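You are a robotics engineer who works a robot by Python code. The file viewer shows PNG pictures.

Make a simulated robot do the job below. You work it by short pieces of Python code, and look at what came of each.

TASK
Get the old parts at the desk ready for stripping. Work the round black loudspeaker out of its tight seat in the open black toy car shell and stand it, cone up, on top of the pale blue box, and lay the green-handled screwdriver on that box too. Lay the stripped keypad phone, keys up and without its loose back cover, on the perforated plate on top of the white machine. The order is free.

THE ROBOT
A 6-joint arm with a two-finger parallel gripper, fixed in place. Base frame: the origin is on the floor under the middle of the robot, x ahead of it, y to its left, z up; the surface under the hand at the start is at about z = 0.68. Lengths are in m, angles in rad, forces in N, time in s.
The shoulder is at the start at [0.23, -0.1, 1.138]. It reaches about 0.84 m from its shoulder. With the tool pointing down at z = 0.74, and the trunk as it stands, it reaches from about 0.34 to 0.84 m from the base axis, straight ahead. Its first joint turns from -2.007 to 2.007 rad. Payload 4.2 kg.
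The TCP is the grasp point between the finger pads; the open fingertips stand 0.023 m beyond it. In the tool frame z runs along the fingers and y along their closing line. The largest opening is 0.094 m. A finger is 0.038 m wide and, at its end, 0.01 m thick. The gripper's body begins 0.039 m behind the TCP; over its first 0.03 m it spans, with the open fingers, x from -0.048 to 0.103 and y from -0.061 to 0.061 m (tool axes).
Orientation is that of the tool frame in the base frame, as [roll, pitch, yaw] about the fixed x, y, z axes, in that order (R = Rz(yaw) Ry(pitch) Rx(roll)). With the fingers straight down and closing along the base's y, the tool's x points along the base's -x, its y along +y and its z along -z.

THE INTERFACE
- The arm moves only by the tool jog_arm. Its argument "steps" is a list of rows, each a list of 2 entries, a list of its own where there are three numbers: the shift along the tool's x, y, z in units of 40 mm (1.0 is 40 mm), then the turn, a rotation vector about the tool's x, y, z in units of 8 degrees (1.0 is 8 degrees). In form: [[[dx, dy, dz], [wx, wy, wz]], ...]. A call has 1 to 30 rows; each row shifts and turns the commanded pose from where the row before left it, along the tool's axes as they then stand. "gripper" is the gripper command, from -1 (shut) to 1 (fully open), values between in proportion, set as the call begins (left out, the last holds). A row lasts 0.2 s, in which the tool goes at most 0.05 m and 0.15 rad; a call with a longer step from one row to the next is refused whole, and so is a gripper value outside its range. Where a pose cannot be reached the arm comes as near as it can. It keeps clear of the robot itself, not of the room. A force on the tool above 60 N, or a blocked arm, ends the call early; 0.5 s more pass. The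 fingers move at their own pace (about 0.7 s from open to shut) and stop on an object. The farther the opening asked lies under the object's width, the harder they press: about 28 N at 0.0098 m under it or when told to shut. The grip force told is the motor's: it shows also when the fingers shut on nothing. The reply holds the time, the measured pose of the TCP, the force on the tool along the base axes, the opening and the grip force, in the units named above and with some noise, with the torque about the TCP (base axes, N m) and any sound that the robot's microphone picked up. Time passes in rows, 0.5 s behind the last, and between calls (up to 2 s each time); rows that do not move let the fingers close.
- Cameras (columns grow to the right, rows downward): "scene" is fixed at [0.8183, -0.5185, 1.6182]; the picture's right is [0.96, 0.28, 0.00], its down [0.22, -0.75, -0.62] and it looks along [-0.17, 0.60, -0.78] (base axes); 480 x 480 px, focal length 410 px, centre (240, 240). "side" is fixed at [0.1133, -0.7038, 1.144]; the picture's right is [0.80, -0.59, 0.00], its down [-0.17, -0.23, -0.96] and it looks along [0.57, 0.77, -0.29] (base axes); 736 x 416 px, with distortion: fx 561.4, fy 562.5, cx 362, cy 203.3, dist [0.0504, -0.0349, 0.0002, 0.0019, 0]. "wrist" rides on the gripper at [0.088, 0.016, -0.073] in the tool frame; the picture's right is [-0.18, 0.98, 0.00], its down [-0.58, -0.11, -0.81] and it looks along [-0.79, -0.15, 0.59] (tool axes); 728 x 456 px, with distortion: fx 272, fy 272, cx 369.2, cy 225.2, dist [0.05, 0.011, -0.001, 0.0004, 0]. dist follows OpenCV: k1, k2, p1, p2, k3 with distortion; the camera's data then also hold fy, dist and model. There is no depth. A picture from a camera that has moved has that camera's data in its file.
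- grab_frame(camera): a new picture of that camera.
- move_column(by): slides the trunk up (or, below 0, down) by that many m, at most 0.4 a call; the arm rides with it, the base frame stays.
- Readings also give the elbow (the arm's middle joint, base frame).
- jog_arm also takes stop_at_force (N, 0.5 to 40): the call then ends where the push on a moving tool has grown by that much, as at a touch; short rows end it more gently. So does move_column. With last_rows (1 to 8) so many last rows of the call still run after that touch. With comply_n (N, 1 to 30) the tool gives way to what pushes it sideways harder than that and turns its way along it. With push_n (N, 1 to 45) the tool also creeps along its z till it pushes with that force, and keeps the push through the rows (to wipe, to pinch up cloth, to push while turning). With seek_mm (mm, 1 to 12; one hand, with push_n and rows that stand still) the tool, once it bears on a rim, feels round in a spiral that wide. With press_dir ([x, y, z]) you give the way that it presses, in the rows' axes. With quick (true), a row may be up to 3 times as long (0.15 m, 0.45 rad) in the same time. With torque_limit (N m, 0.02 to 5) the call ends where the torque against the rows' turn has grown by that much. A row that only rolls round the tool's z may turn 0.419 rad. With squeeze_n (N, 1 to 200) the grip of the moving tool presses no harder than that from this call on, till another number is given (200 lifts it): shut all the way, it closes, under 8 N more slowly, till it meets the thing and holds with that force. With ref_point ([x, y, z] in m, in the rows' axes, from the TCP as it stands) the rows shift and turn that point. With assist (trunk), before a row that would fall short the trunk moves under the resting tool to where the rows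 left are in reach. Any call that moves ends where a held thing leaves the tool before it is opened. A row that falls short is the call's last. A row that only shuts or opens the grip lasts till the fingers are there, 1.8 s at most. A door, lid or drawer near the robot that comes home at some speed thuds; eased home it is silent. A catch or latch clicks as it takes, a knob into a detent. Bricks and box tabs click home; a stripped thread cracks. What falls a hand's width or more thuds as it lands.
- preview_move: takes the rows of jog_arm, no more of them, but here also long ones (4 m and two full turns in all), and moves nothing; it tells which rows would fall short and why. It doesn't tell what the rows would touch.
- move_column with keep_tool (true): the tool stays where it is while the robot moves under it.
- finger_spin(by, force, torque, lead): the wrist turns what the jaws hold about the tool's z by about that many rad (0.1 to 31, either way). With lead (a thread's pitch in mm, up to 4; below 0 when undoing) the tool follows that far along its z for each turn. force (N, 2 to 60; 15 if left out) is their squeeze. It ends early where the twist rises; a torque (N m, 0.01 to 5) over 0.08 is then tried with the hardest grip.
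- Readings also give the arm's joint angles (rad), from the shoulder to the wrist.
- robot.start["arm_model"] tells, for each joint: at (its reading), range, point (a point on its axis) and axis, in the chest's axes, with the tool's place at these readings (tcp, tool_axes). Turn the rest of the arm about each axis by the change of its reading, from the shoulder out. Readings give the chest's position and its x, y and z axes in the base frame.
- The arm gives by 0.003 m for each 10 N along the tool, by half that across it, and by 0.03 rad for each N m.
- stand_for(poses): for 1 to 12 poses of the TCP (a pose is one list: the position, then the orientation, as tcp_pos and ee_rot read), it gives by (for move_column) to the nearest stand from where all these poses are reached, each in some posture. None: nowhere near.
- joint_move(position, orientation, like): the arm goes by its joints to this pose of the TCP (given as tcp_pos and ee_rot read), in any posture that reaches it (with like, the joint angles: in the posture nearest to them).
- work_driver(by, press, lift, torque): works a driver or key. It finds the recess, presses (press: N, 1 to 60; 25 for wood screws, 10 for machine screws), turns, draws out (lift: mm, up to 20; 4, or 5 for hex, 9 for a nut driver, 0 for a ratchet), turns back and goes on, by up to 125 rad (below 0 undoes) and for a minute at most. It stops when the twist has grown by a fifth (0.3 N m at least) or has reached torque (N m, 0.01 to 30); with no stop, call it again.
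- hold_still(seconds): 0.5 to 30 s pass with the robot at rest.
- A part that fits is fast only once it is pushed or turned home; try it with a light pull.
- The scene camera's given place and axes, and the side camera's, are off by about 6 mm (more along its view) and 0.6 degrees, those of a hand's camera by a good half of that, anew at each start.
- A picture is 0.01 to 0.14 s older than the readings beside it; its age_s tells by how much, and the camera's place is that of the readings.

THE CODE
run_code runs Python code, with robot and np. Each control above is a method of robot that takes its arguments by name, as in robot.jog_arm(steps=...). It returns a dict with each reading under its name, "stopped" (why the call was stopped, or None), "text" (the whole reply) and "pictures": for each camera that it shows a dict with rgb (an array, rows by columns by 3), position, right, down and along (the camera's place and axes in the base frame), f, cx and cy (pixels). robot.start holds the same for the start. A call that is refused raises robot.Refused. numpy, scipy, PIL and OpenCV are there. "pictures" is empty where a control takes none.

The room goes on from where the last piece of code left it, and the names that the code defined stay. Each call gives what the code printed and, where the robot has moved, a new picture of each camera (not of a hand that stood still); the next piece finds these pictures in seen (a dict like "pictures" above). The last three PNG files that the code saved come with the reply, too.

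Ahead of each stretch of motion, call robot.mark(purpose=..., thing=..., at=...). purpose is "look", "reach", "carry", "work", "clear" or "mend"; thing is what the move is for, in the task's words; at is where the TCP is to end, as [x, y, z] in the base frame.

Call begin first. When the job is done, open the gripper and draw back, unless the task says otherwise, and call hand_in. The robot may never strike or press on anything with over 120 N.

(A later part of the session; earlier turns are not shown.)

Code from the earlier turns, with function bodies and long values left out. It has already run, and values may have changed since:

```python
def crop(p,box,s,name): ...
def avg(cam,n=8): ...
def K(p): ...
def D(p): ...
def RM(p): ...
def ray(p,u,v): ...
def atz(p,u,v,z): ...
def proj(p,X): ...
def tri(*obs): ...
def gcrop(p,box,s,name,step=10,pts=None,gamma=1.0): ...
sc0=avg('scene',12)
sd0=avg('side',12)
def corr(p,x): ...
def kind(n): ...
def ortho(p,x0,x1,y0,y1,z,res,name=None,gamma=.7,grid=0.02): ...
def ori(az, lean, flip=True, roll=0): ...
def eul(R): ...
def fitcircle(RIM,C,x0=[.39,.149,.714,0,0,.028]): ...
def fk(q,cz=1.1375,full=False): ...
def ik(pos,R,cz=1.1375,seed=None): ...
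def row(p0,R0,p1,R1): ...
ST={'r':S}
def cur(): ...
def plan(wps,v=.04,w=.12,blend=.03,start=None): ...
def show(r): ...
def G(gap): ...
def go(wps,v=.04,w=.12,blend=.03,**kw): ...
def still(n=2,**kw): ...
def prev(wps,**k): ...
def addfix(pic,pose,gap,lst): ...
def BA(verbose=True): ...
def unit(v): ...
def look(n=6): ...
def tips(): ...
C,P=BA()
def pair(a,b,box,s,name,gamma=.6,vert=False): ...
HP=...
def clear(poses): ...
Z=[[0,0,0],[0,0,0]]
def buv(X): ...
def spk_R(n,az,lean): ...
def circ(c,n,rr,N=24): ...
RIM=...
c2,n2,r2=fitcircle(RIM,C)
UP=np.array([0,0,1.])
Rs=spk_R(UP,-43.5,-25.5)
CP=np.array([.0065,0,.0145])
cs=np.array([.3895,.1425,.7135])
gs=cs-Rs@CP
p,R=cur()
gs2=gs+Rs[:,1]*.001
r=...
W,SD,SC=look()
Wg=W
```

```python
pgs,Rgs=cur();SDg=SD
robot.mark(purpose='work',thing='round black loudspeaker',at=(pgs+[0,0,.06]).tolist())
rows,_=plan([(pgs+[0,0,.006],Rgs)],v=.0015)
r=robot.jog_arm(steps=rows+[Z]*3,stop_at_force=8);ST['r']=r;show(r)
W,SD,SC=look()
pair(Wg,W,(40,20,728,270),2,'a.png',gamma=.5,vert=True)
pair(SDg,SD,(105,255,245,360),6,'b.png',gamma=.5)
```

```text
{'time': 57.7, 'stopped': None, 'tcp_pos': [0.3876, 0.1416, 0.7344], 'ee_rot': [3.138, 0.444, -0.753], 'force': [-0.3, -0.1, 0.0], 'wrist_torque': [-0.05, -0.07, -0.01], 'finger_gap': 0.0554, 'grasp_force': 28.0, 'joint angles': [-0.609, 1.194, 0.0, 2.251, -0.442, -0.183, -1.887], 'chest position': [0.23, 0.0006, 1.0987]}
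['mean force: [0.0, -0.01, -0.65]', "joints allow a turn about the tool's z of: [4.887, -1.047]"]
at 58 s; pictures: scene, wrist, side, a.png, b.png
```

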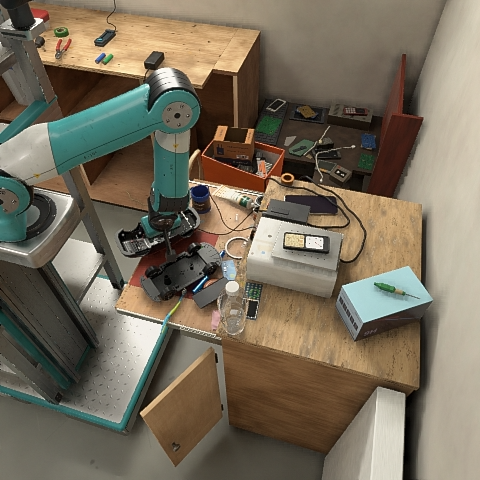

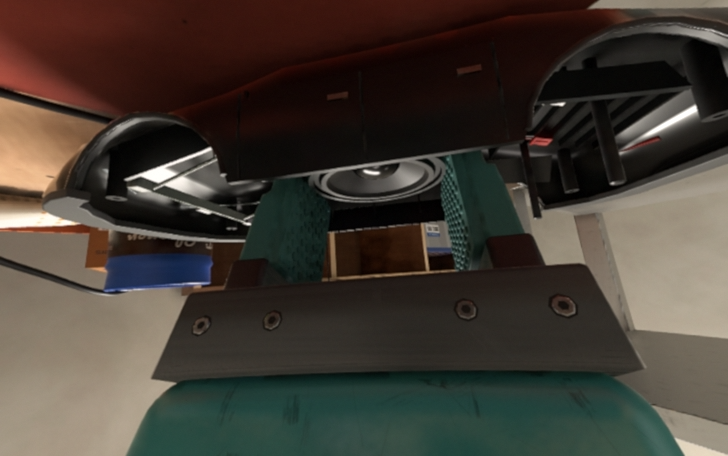

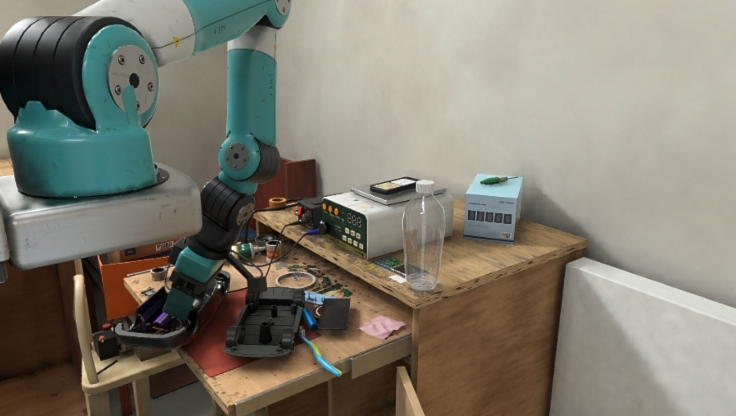

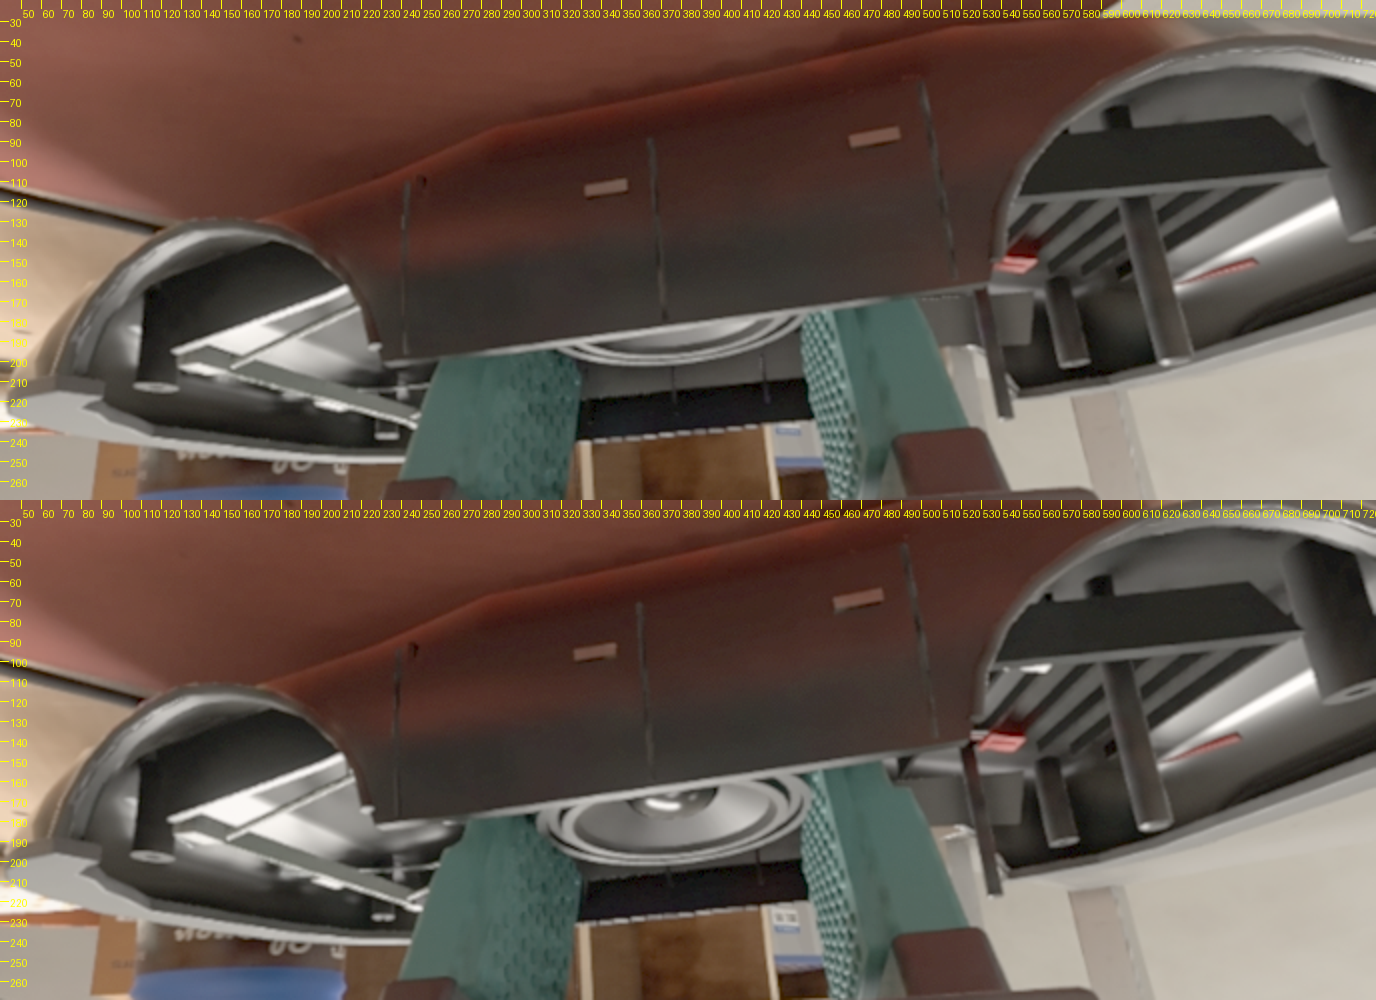

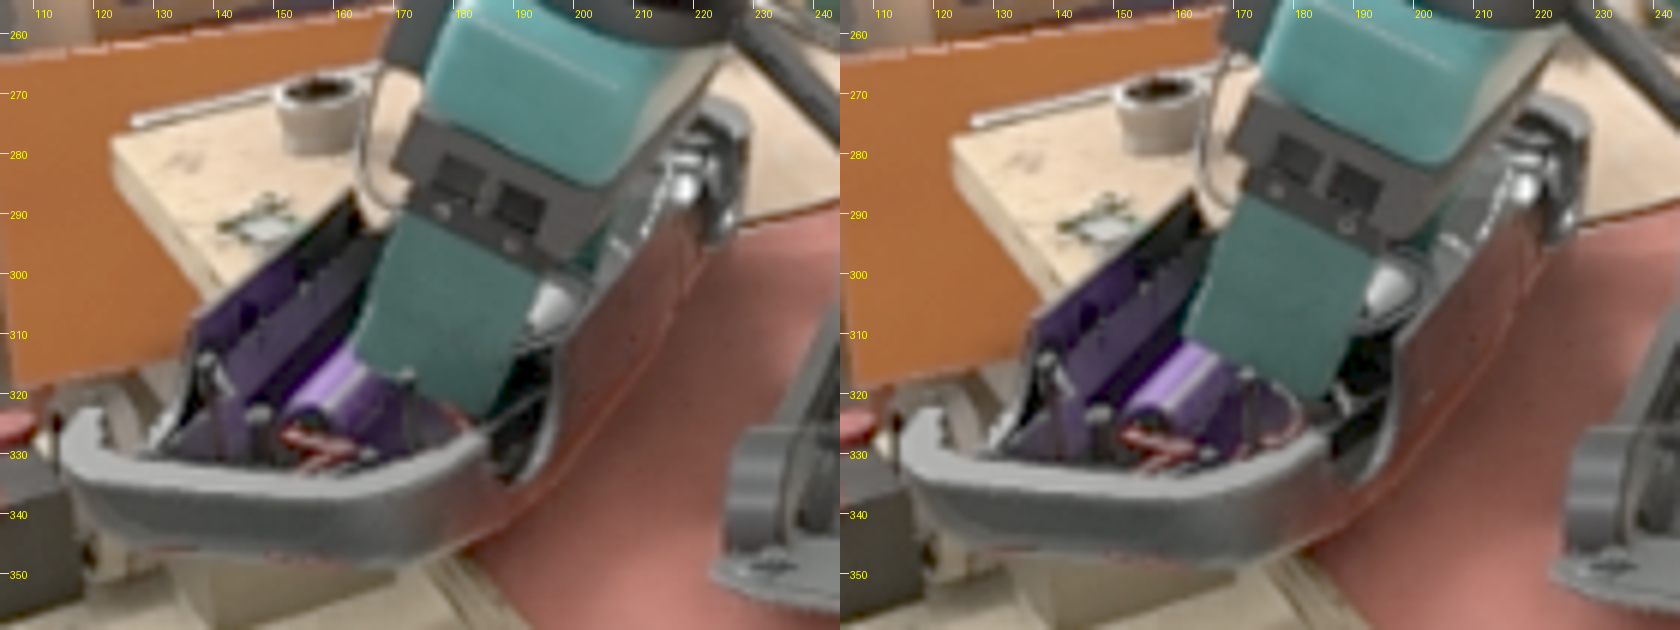

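```python
p,R=cur()
r=go([(np.array([p[0],p[1]+.001,pgs[2]+.06]),R)],v=.005,stop_at_force=3)
W,SD,SC=look()
gcrop(W,(200,40,680,270),3,'a.png',gamma=.5,step=20)
pair(sd0,SD,(105,235,245,360),6,'b.png',gamma=.5)
```

```text
{'time': 60.6, 'stopped': None, 'tcp_pos': [0.3885, 0.1424, 0.7898], 'ee_rot': [3.138, 0.444, -0.753], 'force': [0.5, -0.7, -1.1], 'wrist_torque': [0.0, -0.03, -0.02], 'finger_gap': 0.0554, 'grasp_force': 27.7, 'joint angles': [-0.616, 1.016, 0.0, 2.353, -0.436, -0.117, -1.848], 'chest position': [0.23, 0.0006, 1.0987]}
["joints allow a turn about the tool's z of: [4.712, -1.047]"]
err [ 0.0009 -0.0002  0.001 ] [0. 0. 0.]
at 61 s; pictures: scene, wrist, side, a.png, b.png
```

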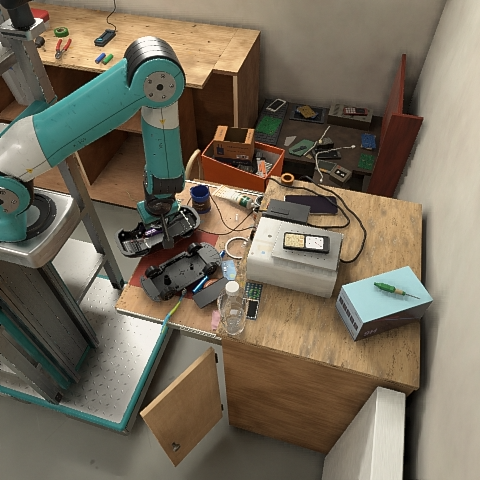

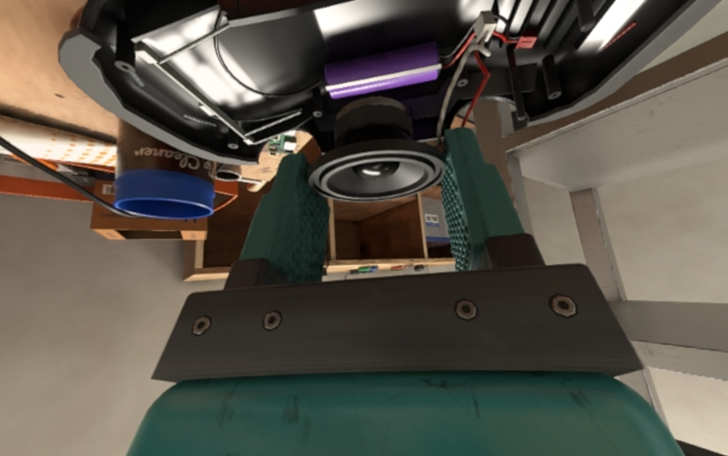

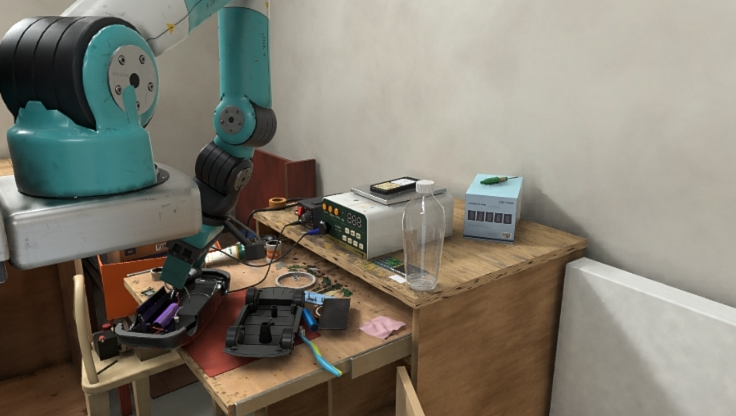

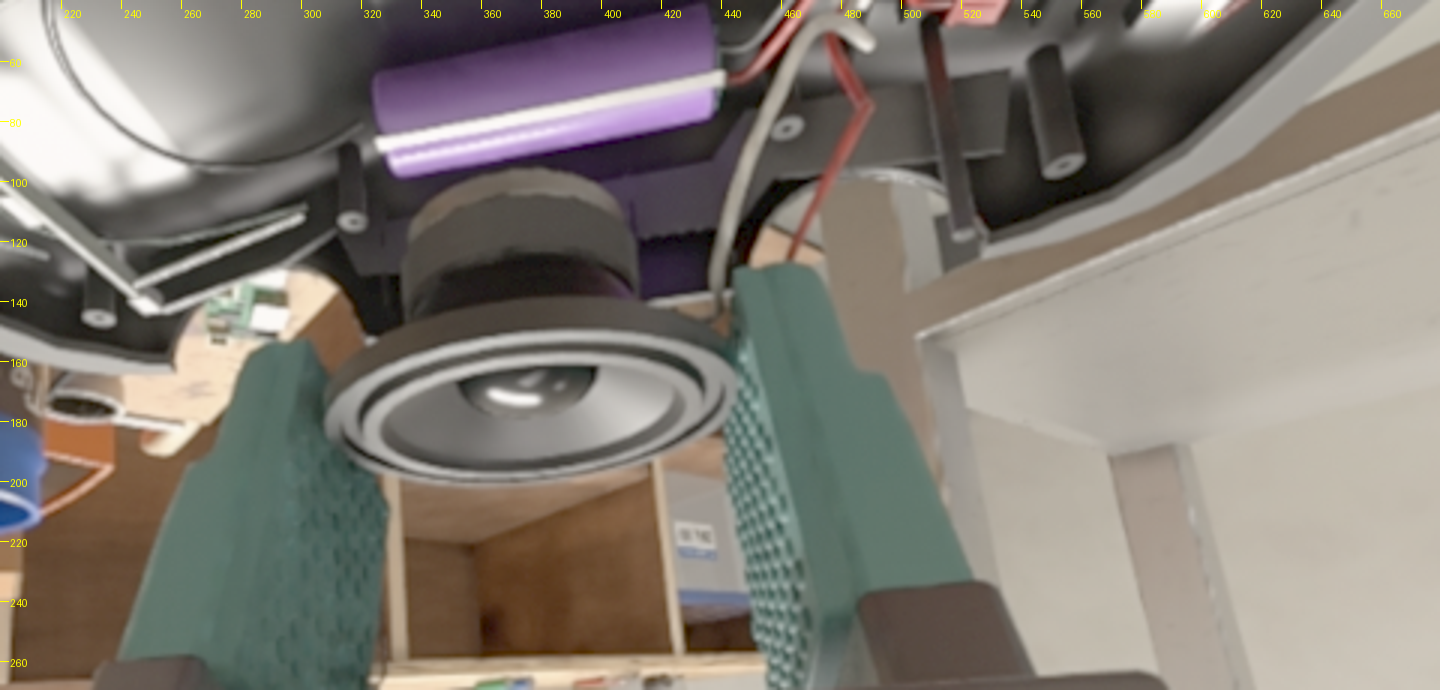

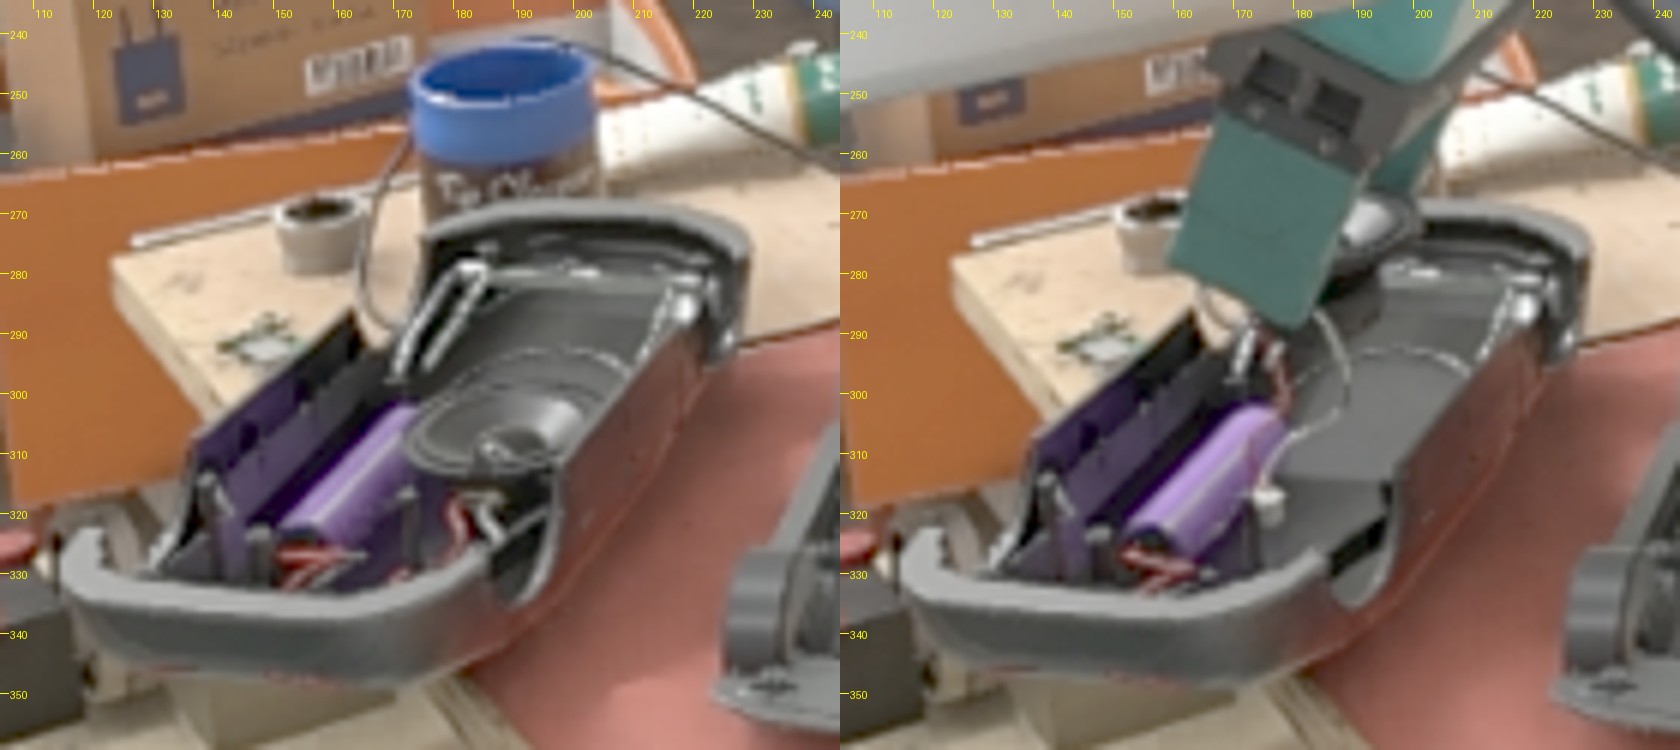

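```python
p,R=cur()
CS=Rgs.T@(np.array([.389,.1418,.715])-pgs);NS=Rgs.T@UP
plug,e=tri((W,485,27),(SD,175.8,318.5));print(plug,e,plug-(p+R@CS));PL=R.T@(plug-p)
gcrop(W,(280,0,560,230),4,'a.png',gamma=.5,step=20,pts=proj(W,np.r_[circ(p+R@CS,R@NS,.0285),circ(p+R@(CS-.03*NS),R@NS,.017)]))
for az in (7,15,22,30):
  for xy in ([.953,-.014],[.957,-.016]):
    Rk=ori(az,26,False);X=np.array(xy+[.882]);pk=X-Rk@CS
    print(az,xy,buv(X),ik(pk,Rk,cz=1.0987,seed=[-.1,1.2,0,.6,0,.7,0]),(Rk@NS).round(3),(pk+Rk@PL).round(3),buv(pk+Rk@PL))
```

```text
[0.3549 0.1037 0.7184] [0.0003, 0.0003] [-0.033  -0.0383 -0.0576]
7 [0.953, -0.014] [0.031 0.056] (array([-0.117,  1.349,  0.   ,  0.615, -0.003,  0.723, -0.003]), 0.0) [-0.01   0.002  1.   ] [0.945 0.036 0.824] [0.053 0.011]
7 [0.957, -0.016] [0.033 0.06 ] (array([-0.113,  1.378,  0.   ,  0.552, -0.006,  0.757, -0.005]), 0.0) [-0.01   0.002  1.   ] [0.949 0.034 0.824] [0.055 0.015]
15 [0.953, -0.014] [0.031 0.056] (array([-0.088,  1.359,  0.   ,  0.594, -0.102,  0.738, -0.087]), 0.0) [-0.01   0.001  1.   ] [0.939 0.034 0.824] [0.046 0.008]
15 [0.957, -0.016] [0.033 0.06 ] (array([-0.084,  1.391,  0.   ,  0.526, -0.109,  0.774, -0.084]), 0.0) [-0.01   0.001  1.   ] [0.943 0.032 0.824] [0.048 0.012]
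22 [0.953, -0.014] [0.031 0.056] (array([-0.064,  1.385,  0.   ,  0.54 , -0.194,  0.774, -0.153]), 0.0) [-0.01  -0.001  1.   ] [0.933 0.032 0.824] [0.04  0.007]
22 [0.957, -0.016] [0.033 0.06 ] (array([-0.059,  1.426,  0.   ,  0.451, -0.207,  0.821, -0.142]), 0.0) [-0.01  -0.001  1.   ] [0.937 0.03  0.824] [0.043 0.011]
30 [0.953, -0.014] [0.031 0.056] (array([-0.034,  1.461,  0.   ,  0.379, -0.325,  0.869, -0.195]), 0.0) [-0.01  -0.002  1.   ] [0.927 0.029 0.824] [0.033 0.006]
30 [0.957, -0.016] [0.033 0.06 ] (array([-0.028,  1.517,  0.   ,  0.259, -0.349,  0.924, -0.168]), 0.002) [-0.01  -0.002  1.   ] [0.931 0.027 0.824] [0.036 0.01 ]
at 61 s; pictures: a.png
```

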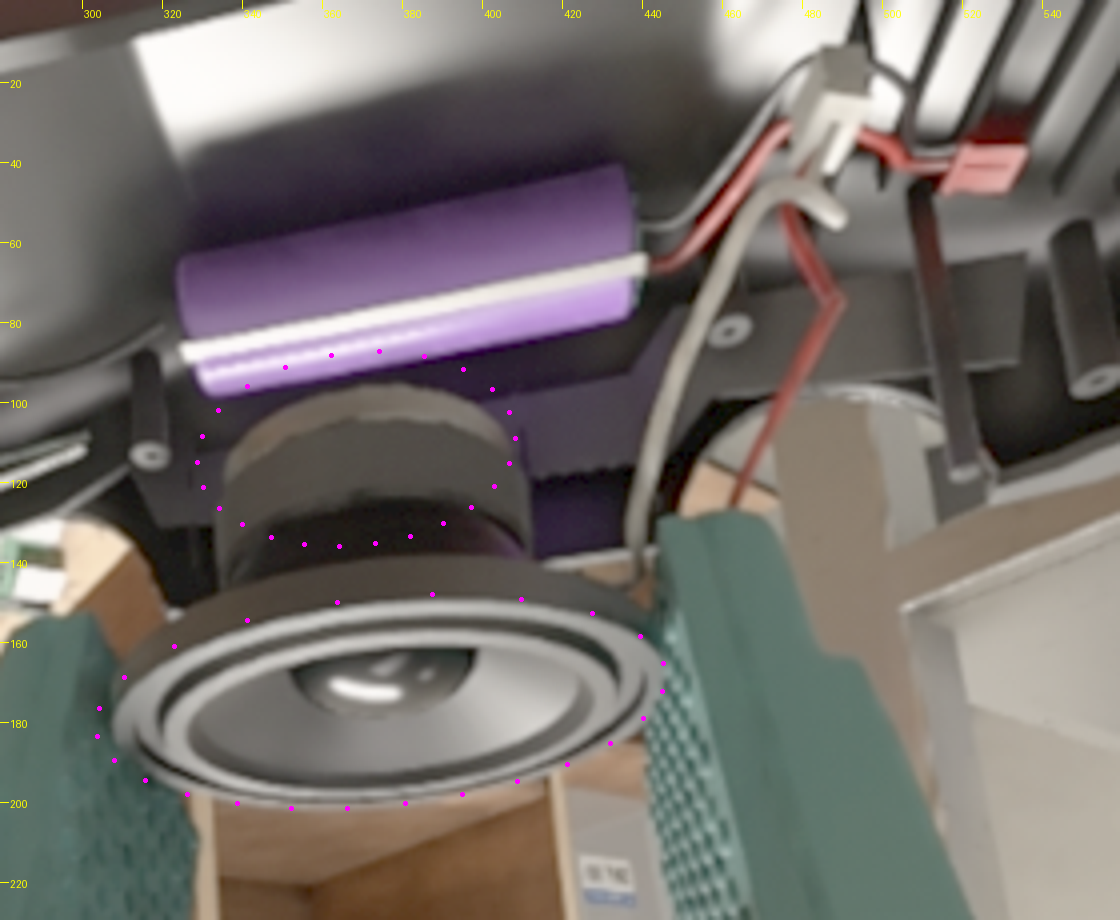

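```python
Rk=ori(20,25.7,False);Xk=np.array([.954,-.015,.8775]);pk=Xk-Rk@CS
wps=[([.43,.135,.885],ori(118,25.7,False)),([.56,.09,.985],ori(80,25.7,False)),([.76,.03,1.0],ori(45,25.7,False)),([pk[0]-.02,pk[1]+.003,.995],Rk),(pk+[0,0,.05],Rk)]
rows,ps=plan(wps,v=.035,w=.11,blend=.035);t=robot.preview_move(steps=rows+[row(*ps[-1],pk+[0,0,-.005],Rk)])['text'];print(len(rows),t);m=clear(ps)
print(np.array([a+b@PL for a,b in ps]).round(3).tolist())
if t.startswith('every') and m.min()>.04:
    robot.mark(purpose='carry',thing='round black loudspeaker',at=pk.tolist())
    r=go(wps,v=.035,w=.11,blend=.035)
    W,SD,SC=look()
    gcrop(W,(200,0,600,260),3,'a.png',gamma=.7,step=20,pts=proj(W,np.r_[circ(Xk-[0,0,.026],UP,.017),[P['boxB'],P['boxC'],P['boxD']]]))
    gcrop(SD,(440,110,540,205),10,'b.png',gamma=.7)
```

```text
24 every row is in reach
min clearance bottle, machine, desk [0.091 0.061 0.152] [15 23 23]
[[0.358, 0.104, 0.729], [0.365, 0.105, 0.75], [0.375, 0.107, 0.781], [0.387, 0.108, 0.809], [0.404, 0.107, 0.829], [0.423, 0.105, 0.846], [0.443, 0.103, 0.862], [0.464, 0.101, 0.878], [0.485, 0.099, 0.895], [0.509, 0.097, 0.908], [0.54, 0.093, 0.915], [0.574, 0.088, 0.918], [0.609, 0.083, 0.921], [0.644, 0.078, 0.923], [0.68, 0.072, 0.925], [0.717, 0.066, 0.927], [0.753, 0.061, 0.928], [0.79, 0.055, 0.927], [0.827, 0.049, 0.926], [0.865, 0.043, 0.925], [0.899, 0.038, 0.92], [0.922, 0.034, 0.9], [0.931, 0.032, 0.88], [0.935, 0.032, 0.87]]
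{'time': 66.4, 'stopped': None, 'tcp_pos': [0.9526, -0.0209, 0.9406], 'ee_rot': [3.132, 0.45, -2.797], 'force': [0.4, -0.9, -0.6], 'wrist_torque': [0.0, 0.0, -0.05], 'finger_gap': 0.0554, 'grasp_force': 28.3, 'joint angles': [-0.058, 1.307, 0.0, 0.562, -0.197, 0.831, -0.115], 'chest position': [0.2299, 0.0006, 1.0987]}
["joints allow a turn about the tool's z of: [3.142, -2.793]"]
err [-0.0014 -0.0052 -0.0007] [ 0.49  0.09 -0.02]
at 67 s; pictures: scene, wrist, side, a.png, b.png
```

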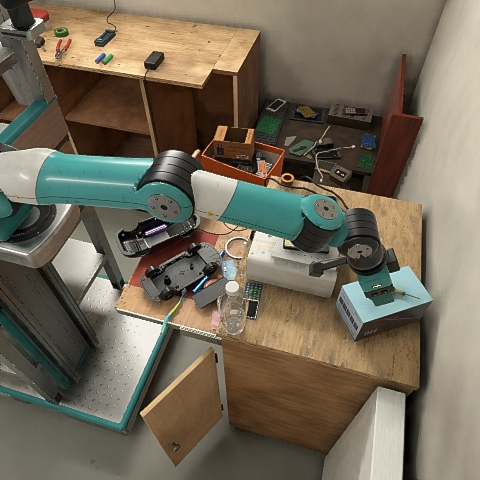

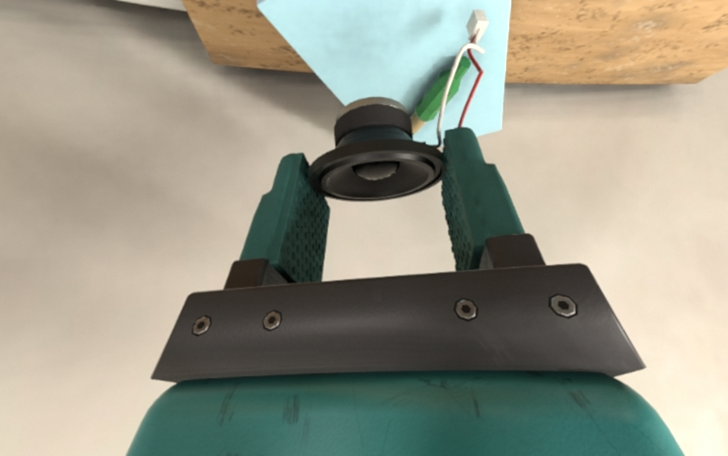

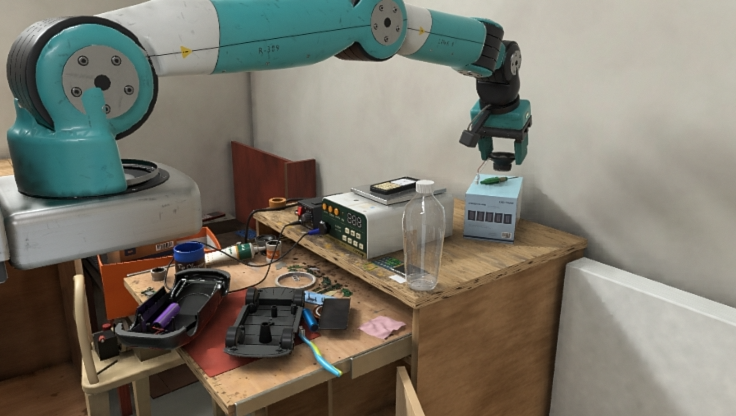

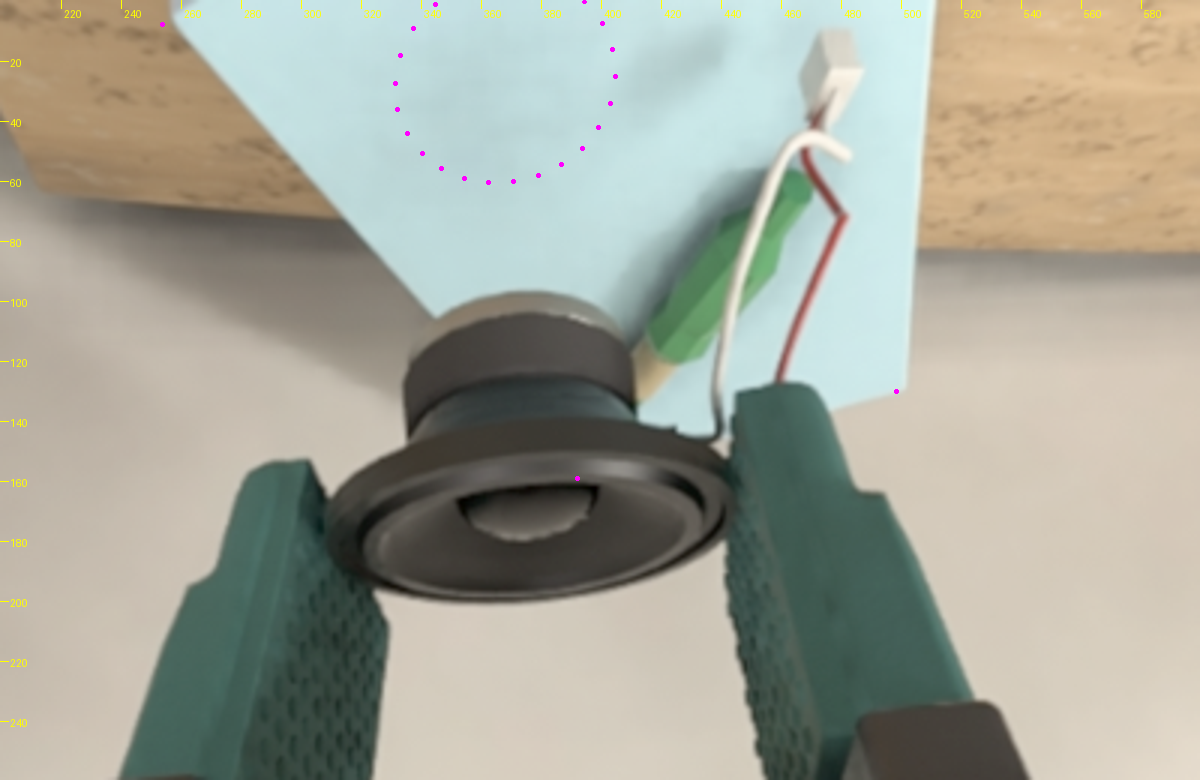

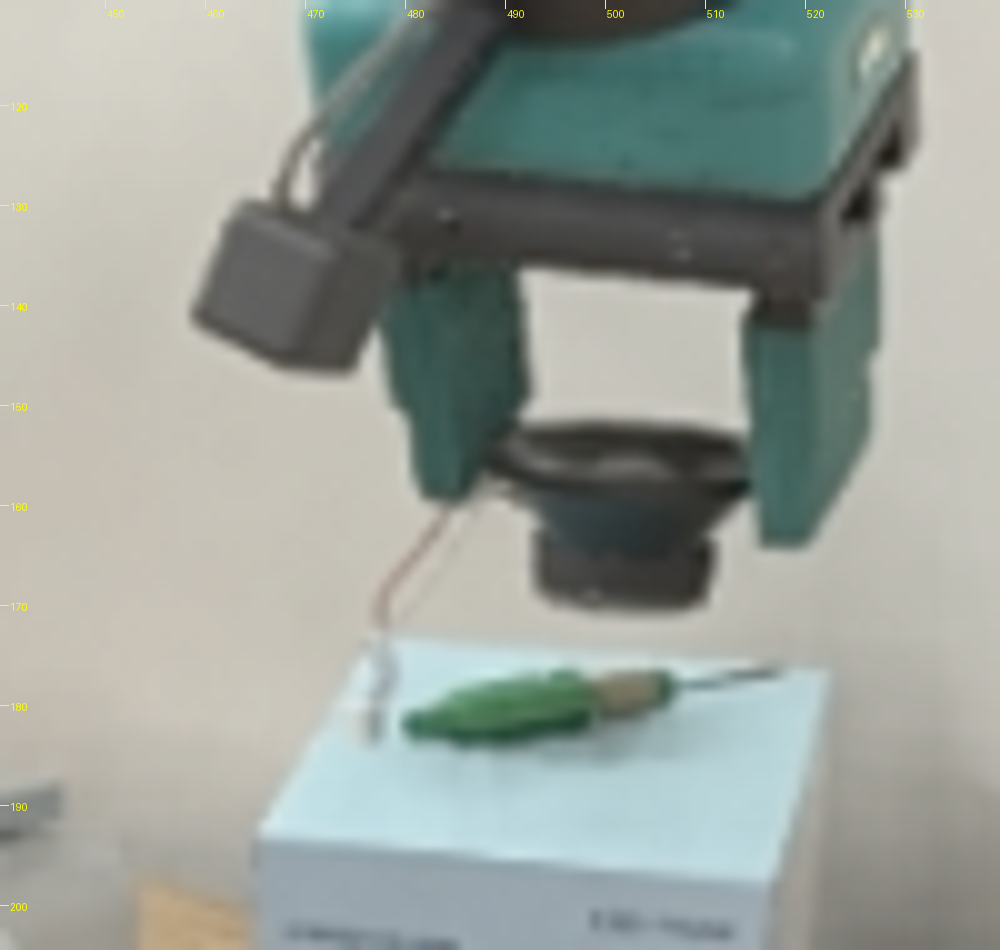

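```python
r=go([(pk+[.001,0,.009],Rk)],v=.01)
p,R=cur()
r=go([(p+[0,0,-.015],R)],v=.002,stop_at_force=2.5)
p,R=cur();print((p+R@CS).round(4),buv(p+R@CS),tips()[:,2].min())
W,SD,SC=look()
gcrop(W,(200,0,600,260),3,'a.png',gamma=.7,step=20)
gcrop(SD,(440,125,540,210),11,'b.png',gamma=.7)
```

```text
{'time': 69.0, 'stopped': None, 'tcp_pos': [0.9557, -0.0162, 0.9002], 'ee_rot': [3.14, 0.449, -2.799], 'force': [-0.1, 0.5, -0.6], 'wrist_torque': [0.0, 0.0, 0.03], 'finger_gap': 0.0554, 'grasp_force': 28.1, 'joint angles': [-0.072, 1.396, 0.0, 0.499, -0.168, 0.805, -0.124], 'chest position': [0.23, 0.0005, 1.0987]}
["joints allow a turn about the tool's z of: [3.142, -2.793]"]
err [ 0.0007 -0.0005 -0.0001] [ 0.09  0.   -0.33]
{'time': 70.7, 'stopped': "stopped in row 6: the force on the tool changed by as much as was asked; the commanded pose now lies on the row's line, as far along as the tool got", 'tcp_pos': [0.9546, -0.016, 0.8954], 'ee_rot': [3.14, 0.449, -2.799], 'force': [-0.8, 0.3, 0.0], 'wrist_torque': [0.03, 0.01, 0.01], 'finger_gap': 0.0554, 'grasp_force': 28.5, 'joint angles': [-0.072, 1.4, 0.0, 0.504, -0.166, 0.794, -0.126], 'chest position': [0.23, 0.0005, 1.0987]}
["joints allow a turn about the tool's z of: [3.142, -2.793]", "stopped in row 6: the force on the tool changed by as much as was asked; the commanded pose now lies on the row's line, as far along as the tool got"]
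err [-0.0011  0.0002  0.0102] [0. 0. 0.]
[ 0.9546 -0.0153  0.8816] [0.031 0.058] 0.8663784249020865
at 72 s; pictures: scene, wrist, side, a.png, b.png
```

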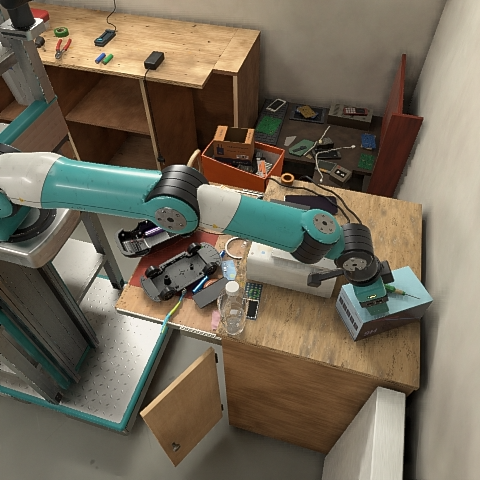

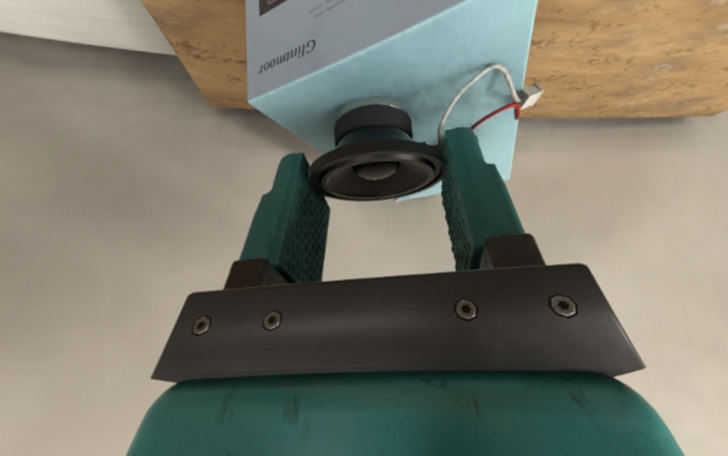

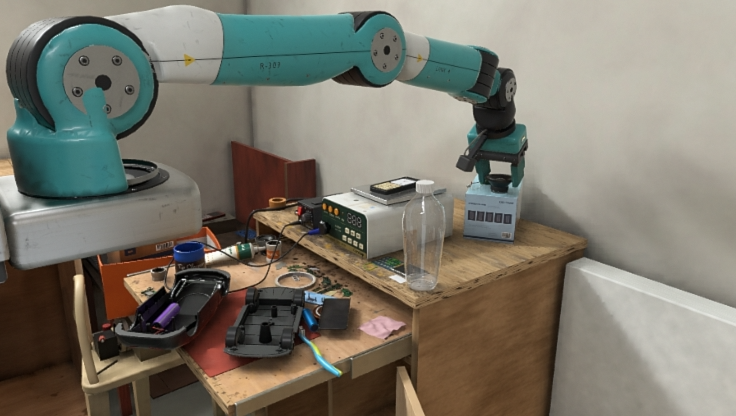

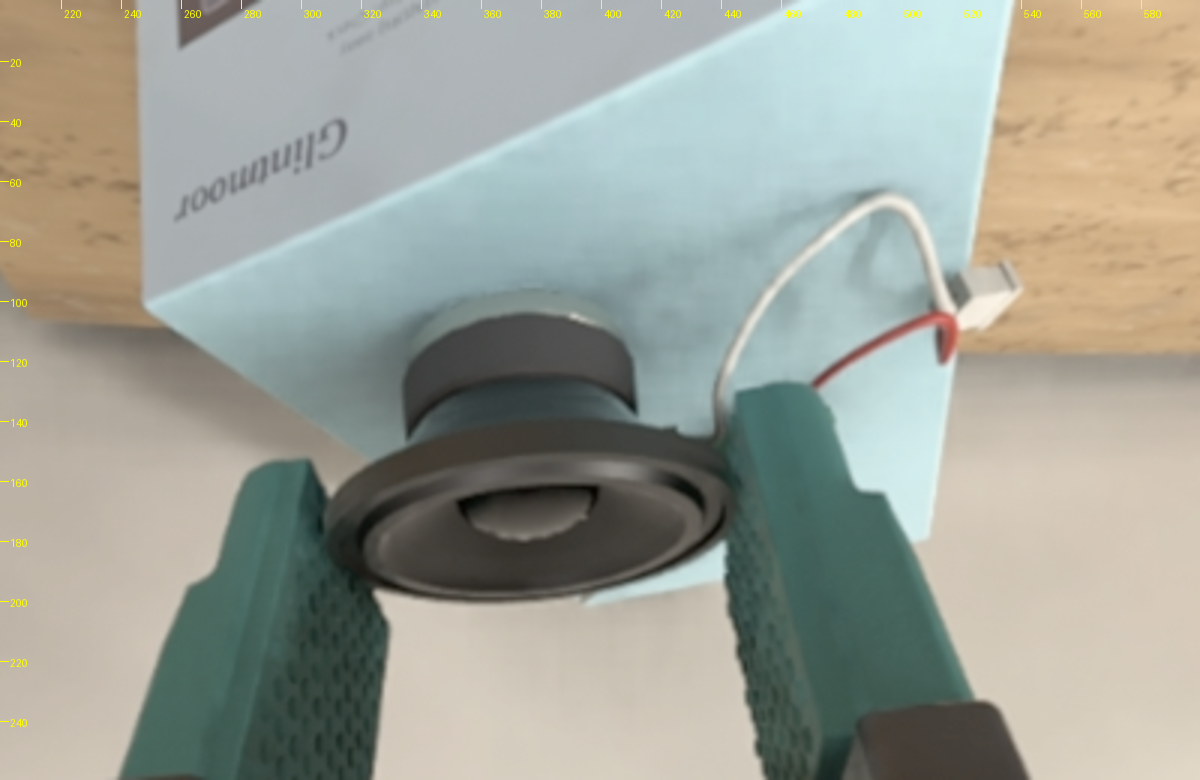

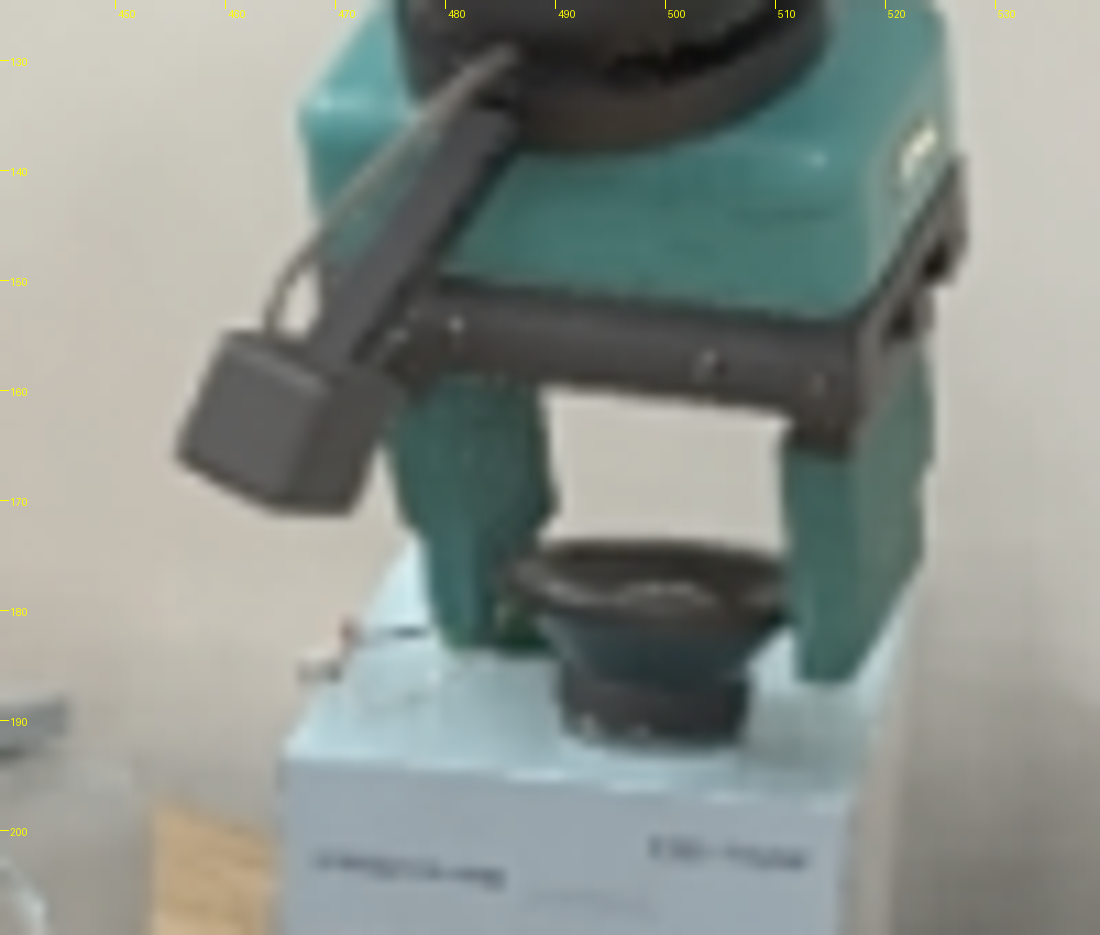

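```python
p,R=cur();c=p+R@CS
print(proj(SD,circ(np.array([c[0],c[1],.8515]),UP,.0165))[:,1].max(),tri((W,375,96.5),(SD,496,192.3)))
end=p+[-.09,0,.13]
robot.mark(purpose='clear',thing='round black loudspeaker',at=end.tolist())
rows,_=plan([(p+[-.005,-.002,.035],R),(end,R)],v=.025,blend=.015)
r=robot.jog_arm(steps=[Z]*3+rows,gripper=G(.072));ST['r']=r;show(r)
W,SD,SC=look()
pair(sd0,SD,(100,160,600,400),3,'a.png',gamma=.7,vert=True)
pair(sc0,SC,(105,170,445,350),4,'b.png',gamma=.8,vert=True)
gcrop(SD,(340,150,540,215),7,'c.png',gamma=.7)
```

```text
193.7181140357193 (array([ 0.9482, -0.0141,  0.8497]), [0.0014, 0.0014])
{'time': 75.1, 'stopped': None, 'tcp_pos': [0.8649, -0.0154, 1.0261], 'ee_rot': [-3.141, 0.45, -2.801], 'force': [0.0, 0.5, 0.1], 'wrist_torque': [-0.01, 0.0, 0.02], 'finger_gap': 0.0721, 'grasp_force': 0.1, 'joint angles': [-0.087, 0.819, 0.0, 1.286, -0.131, 0.595, -0.155], 'chest position': [0.23, 0.0005, 1.0987]}
["joints allow a turn about the tool's z of: [3.142, -2.793]"]
at 75 s; pictures: scene, wrist, side, a.png, b.png, c.png
```

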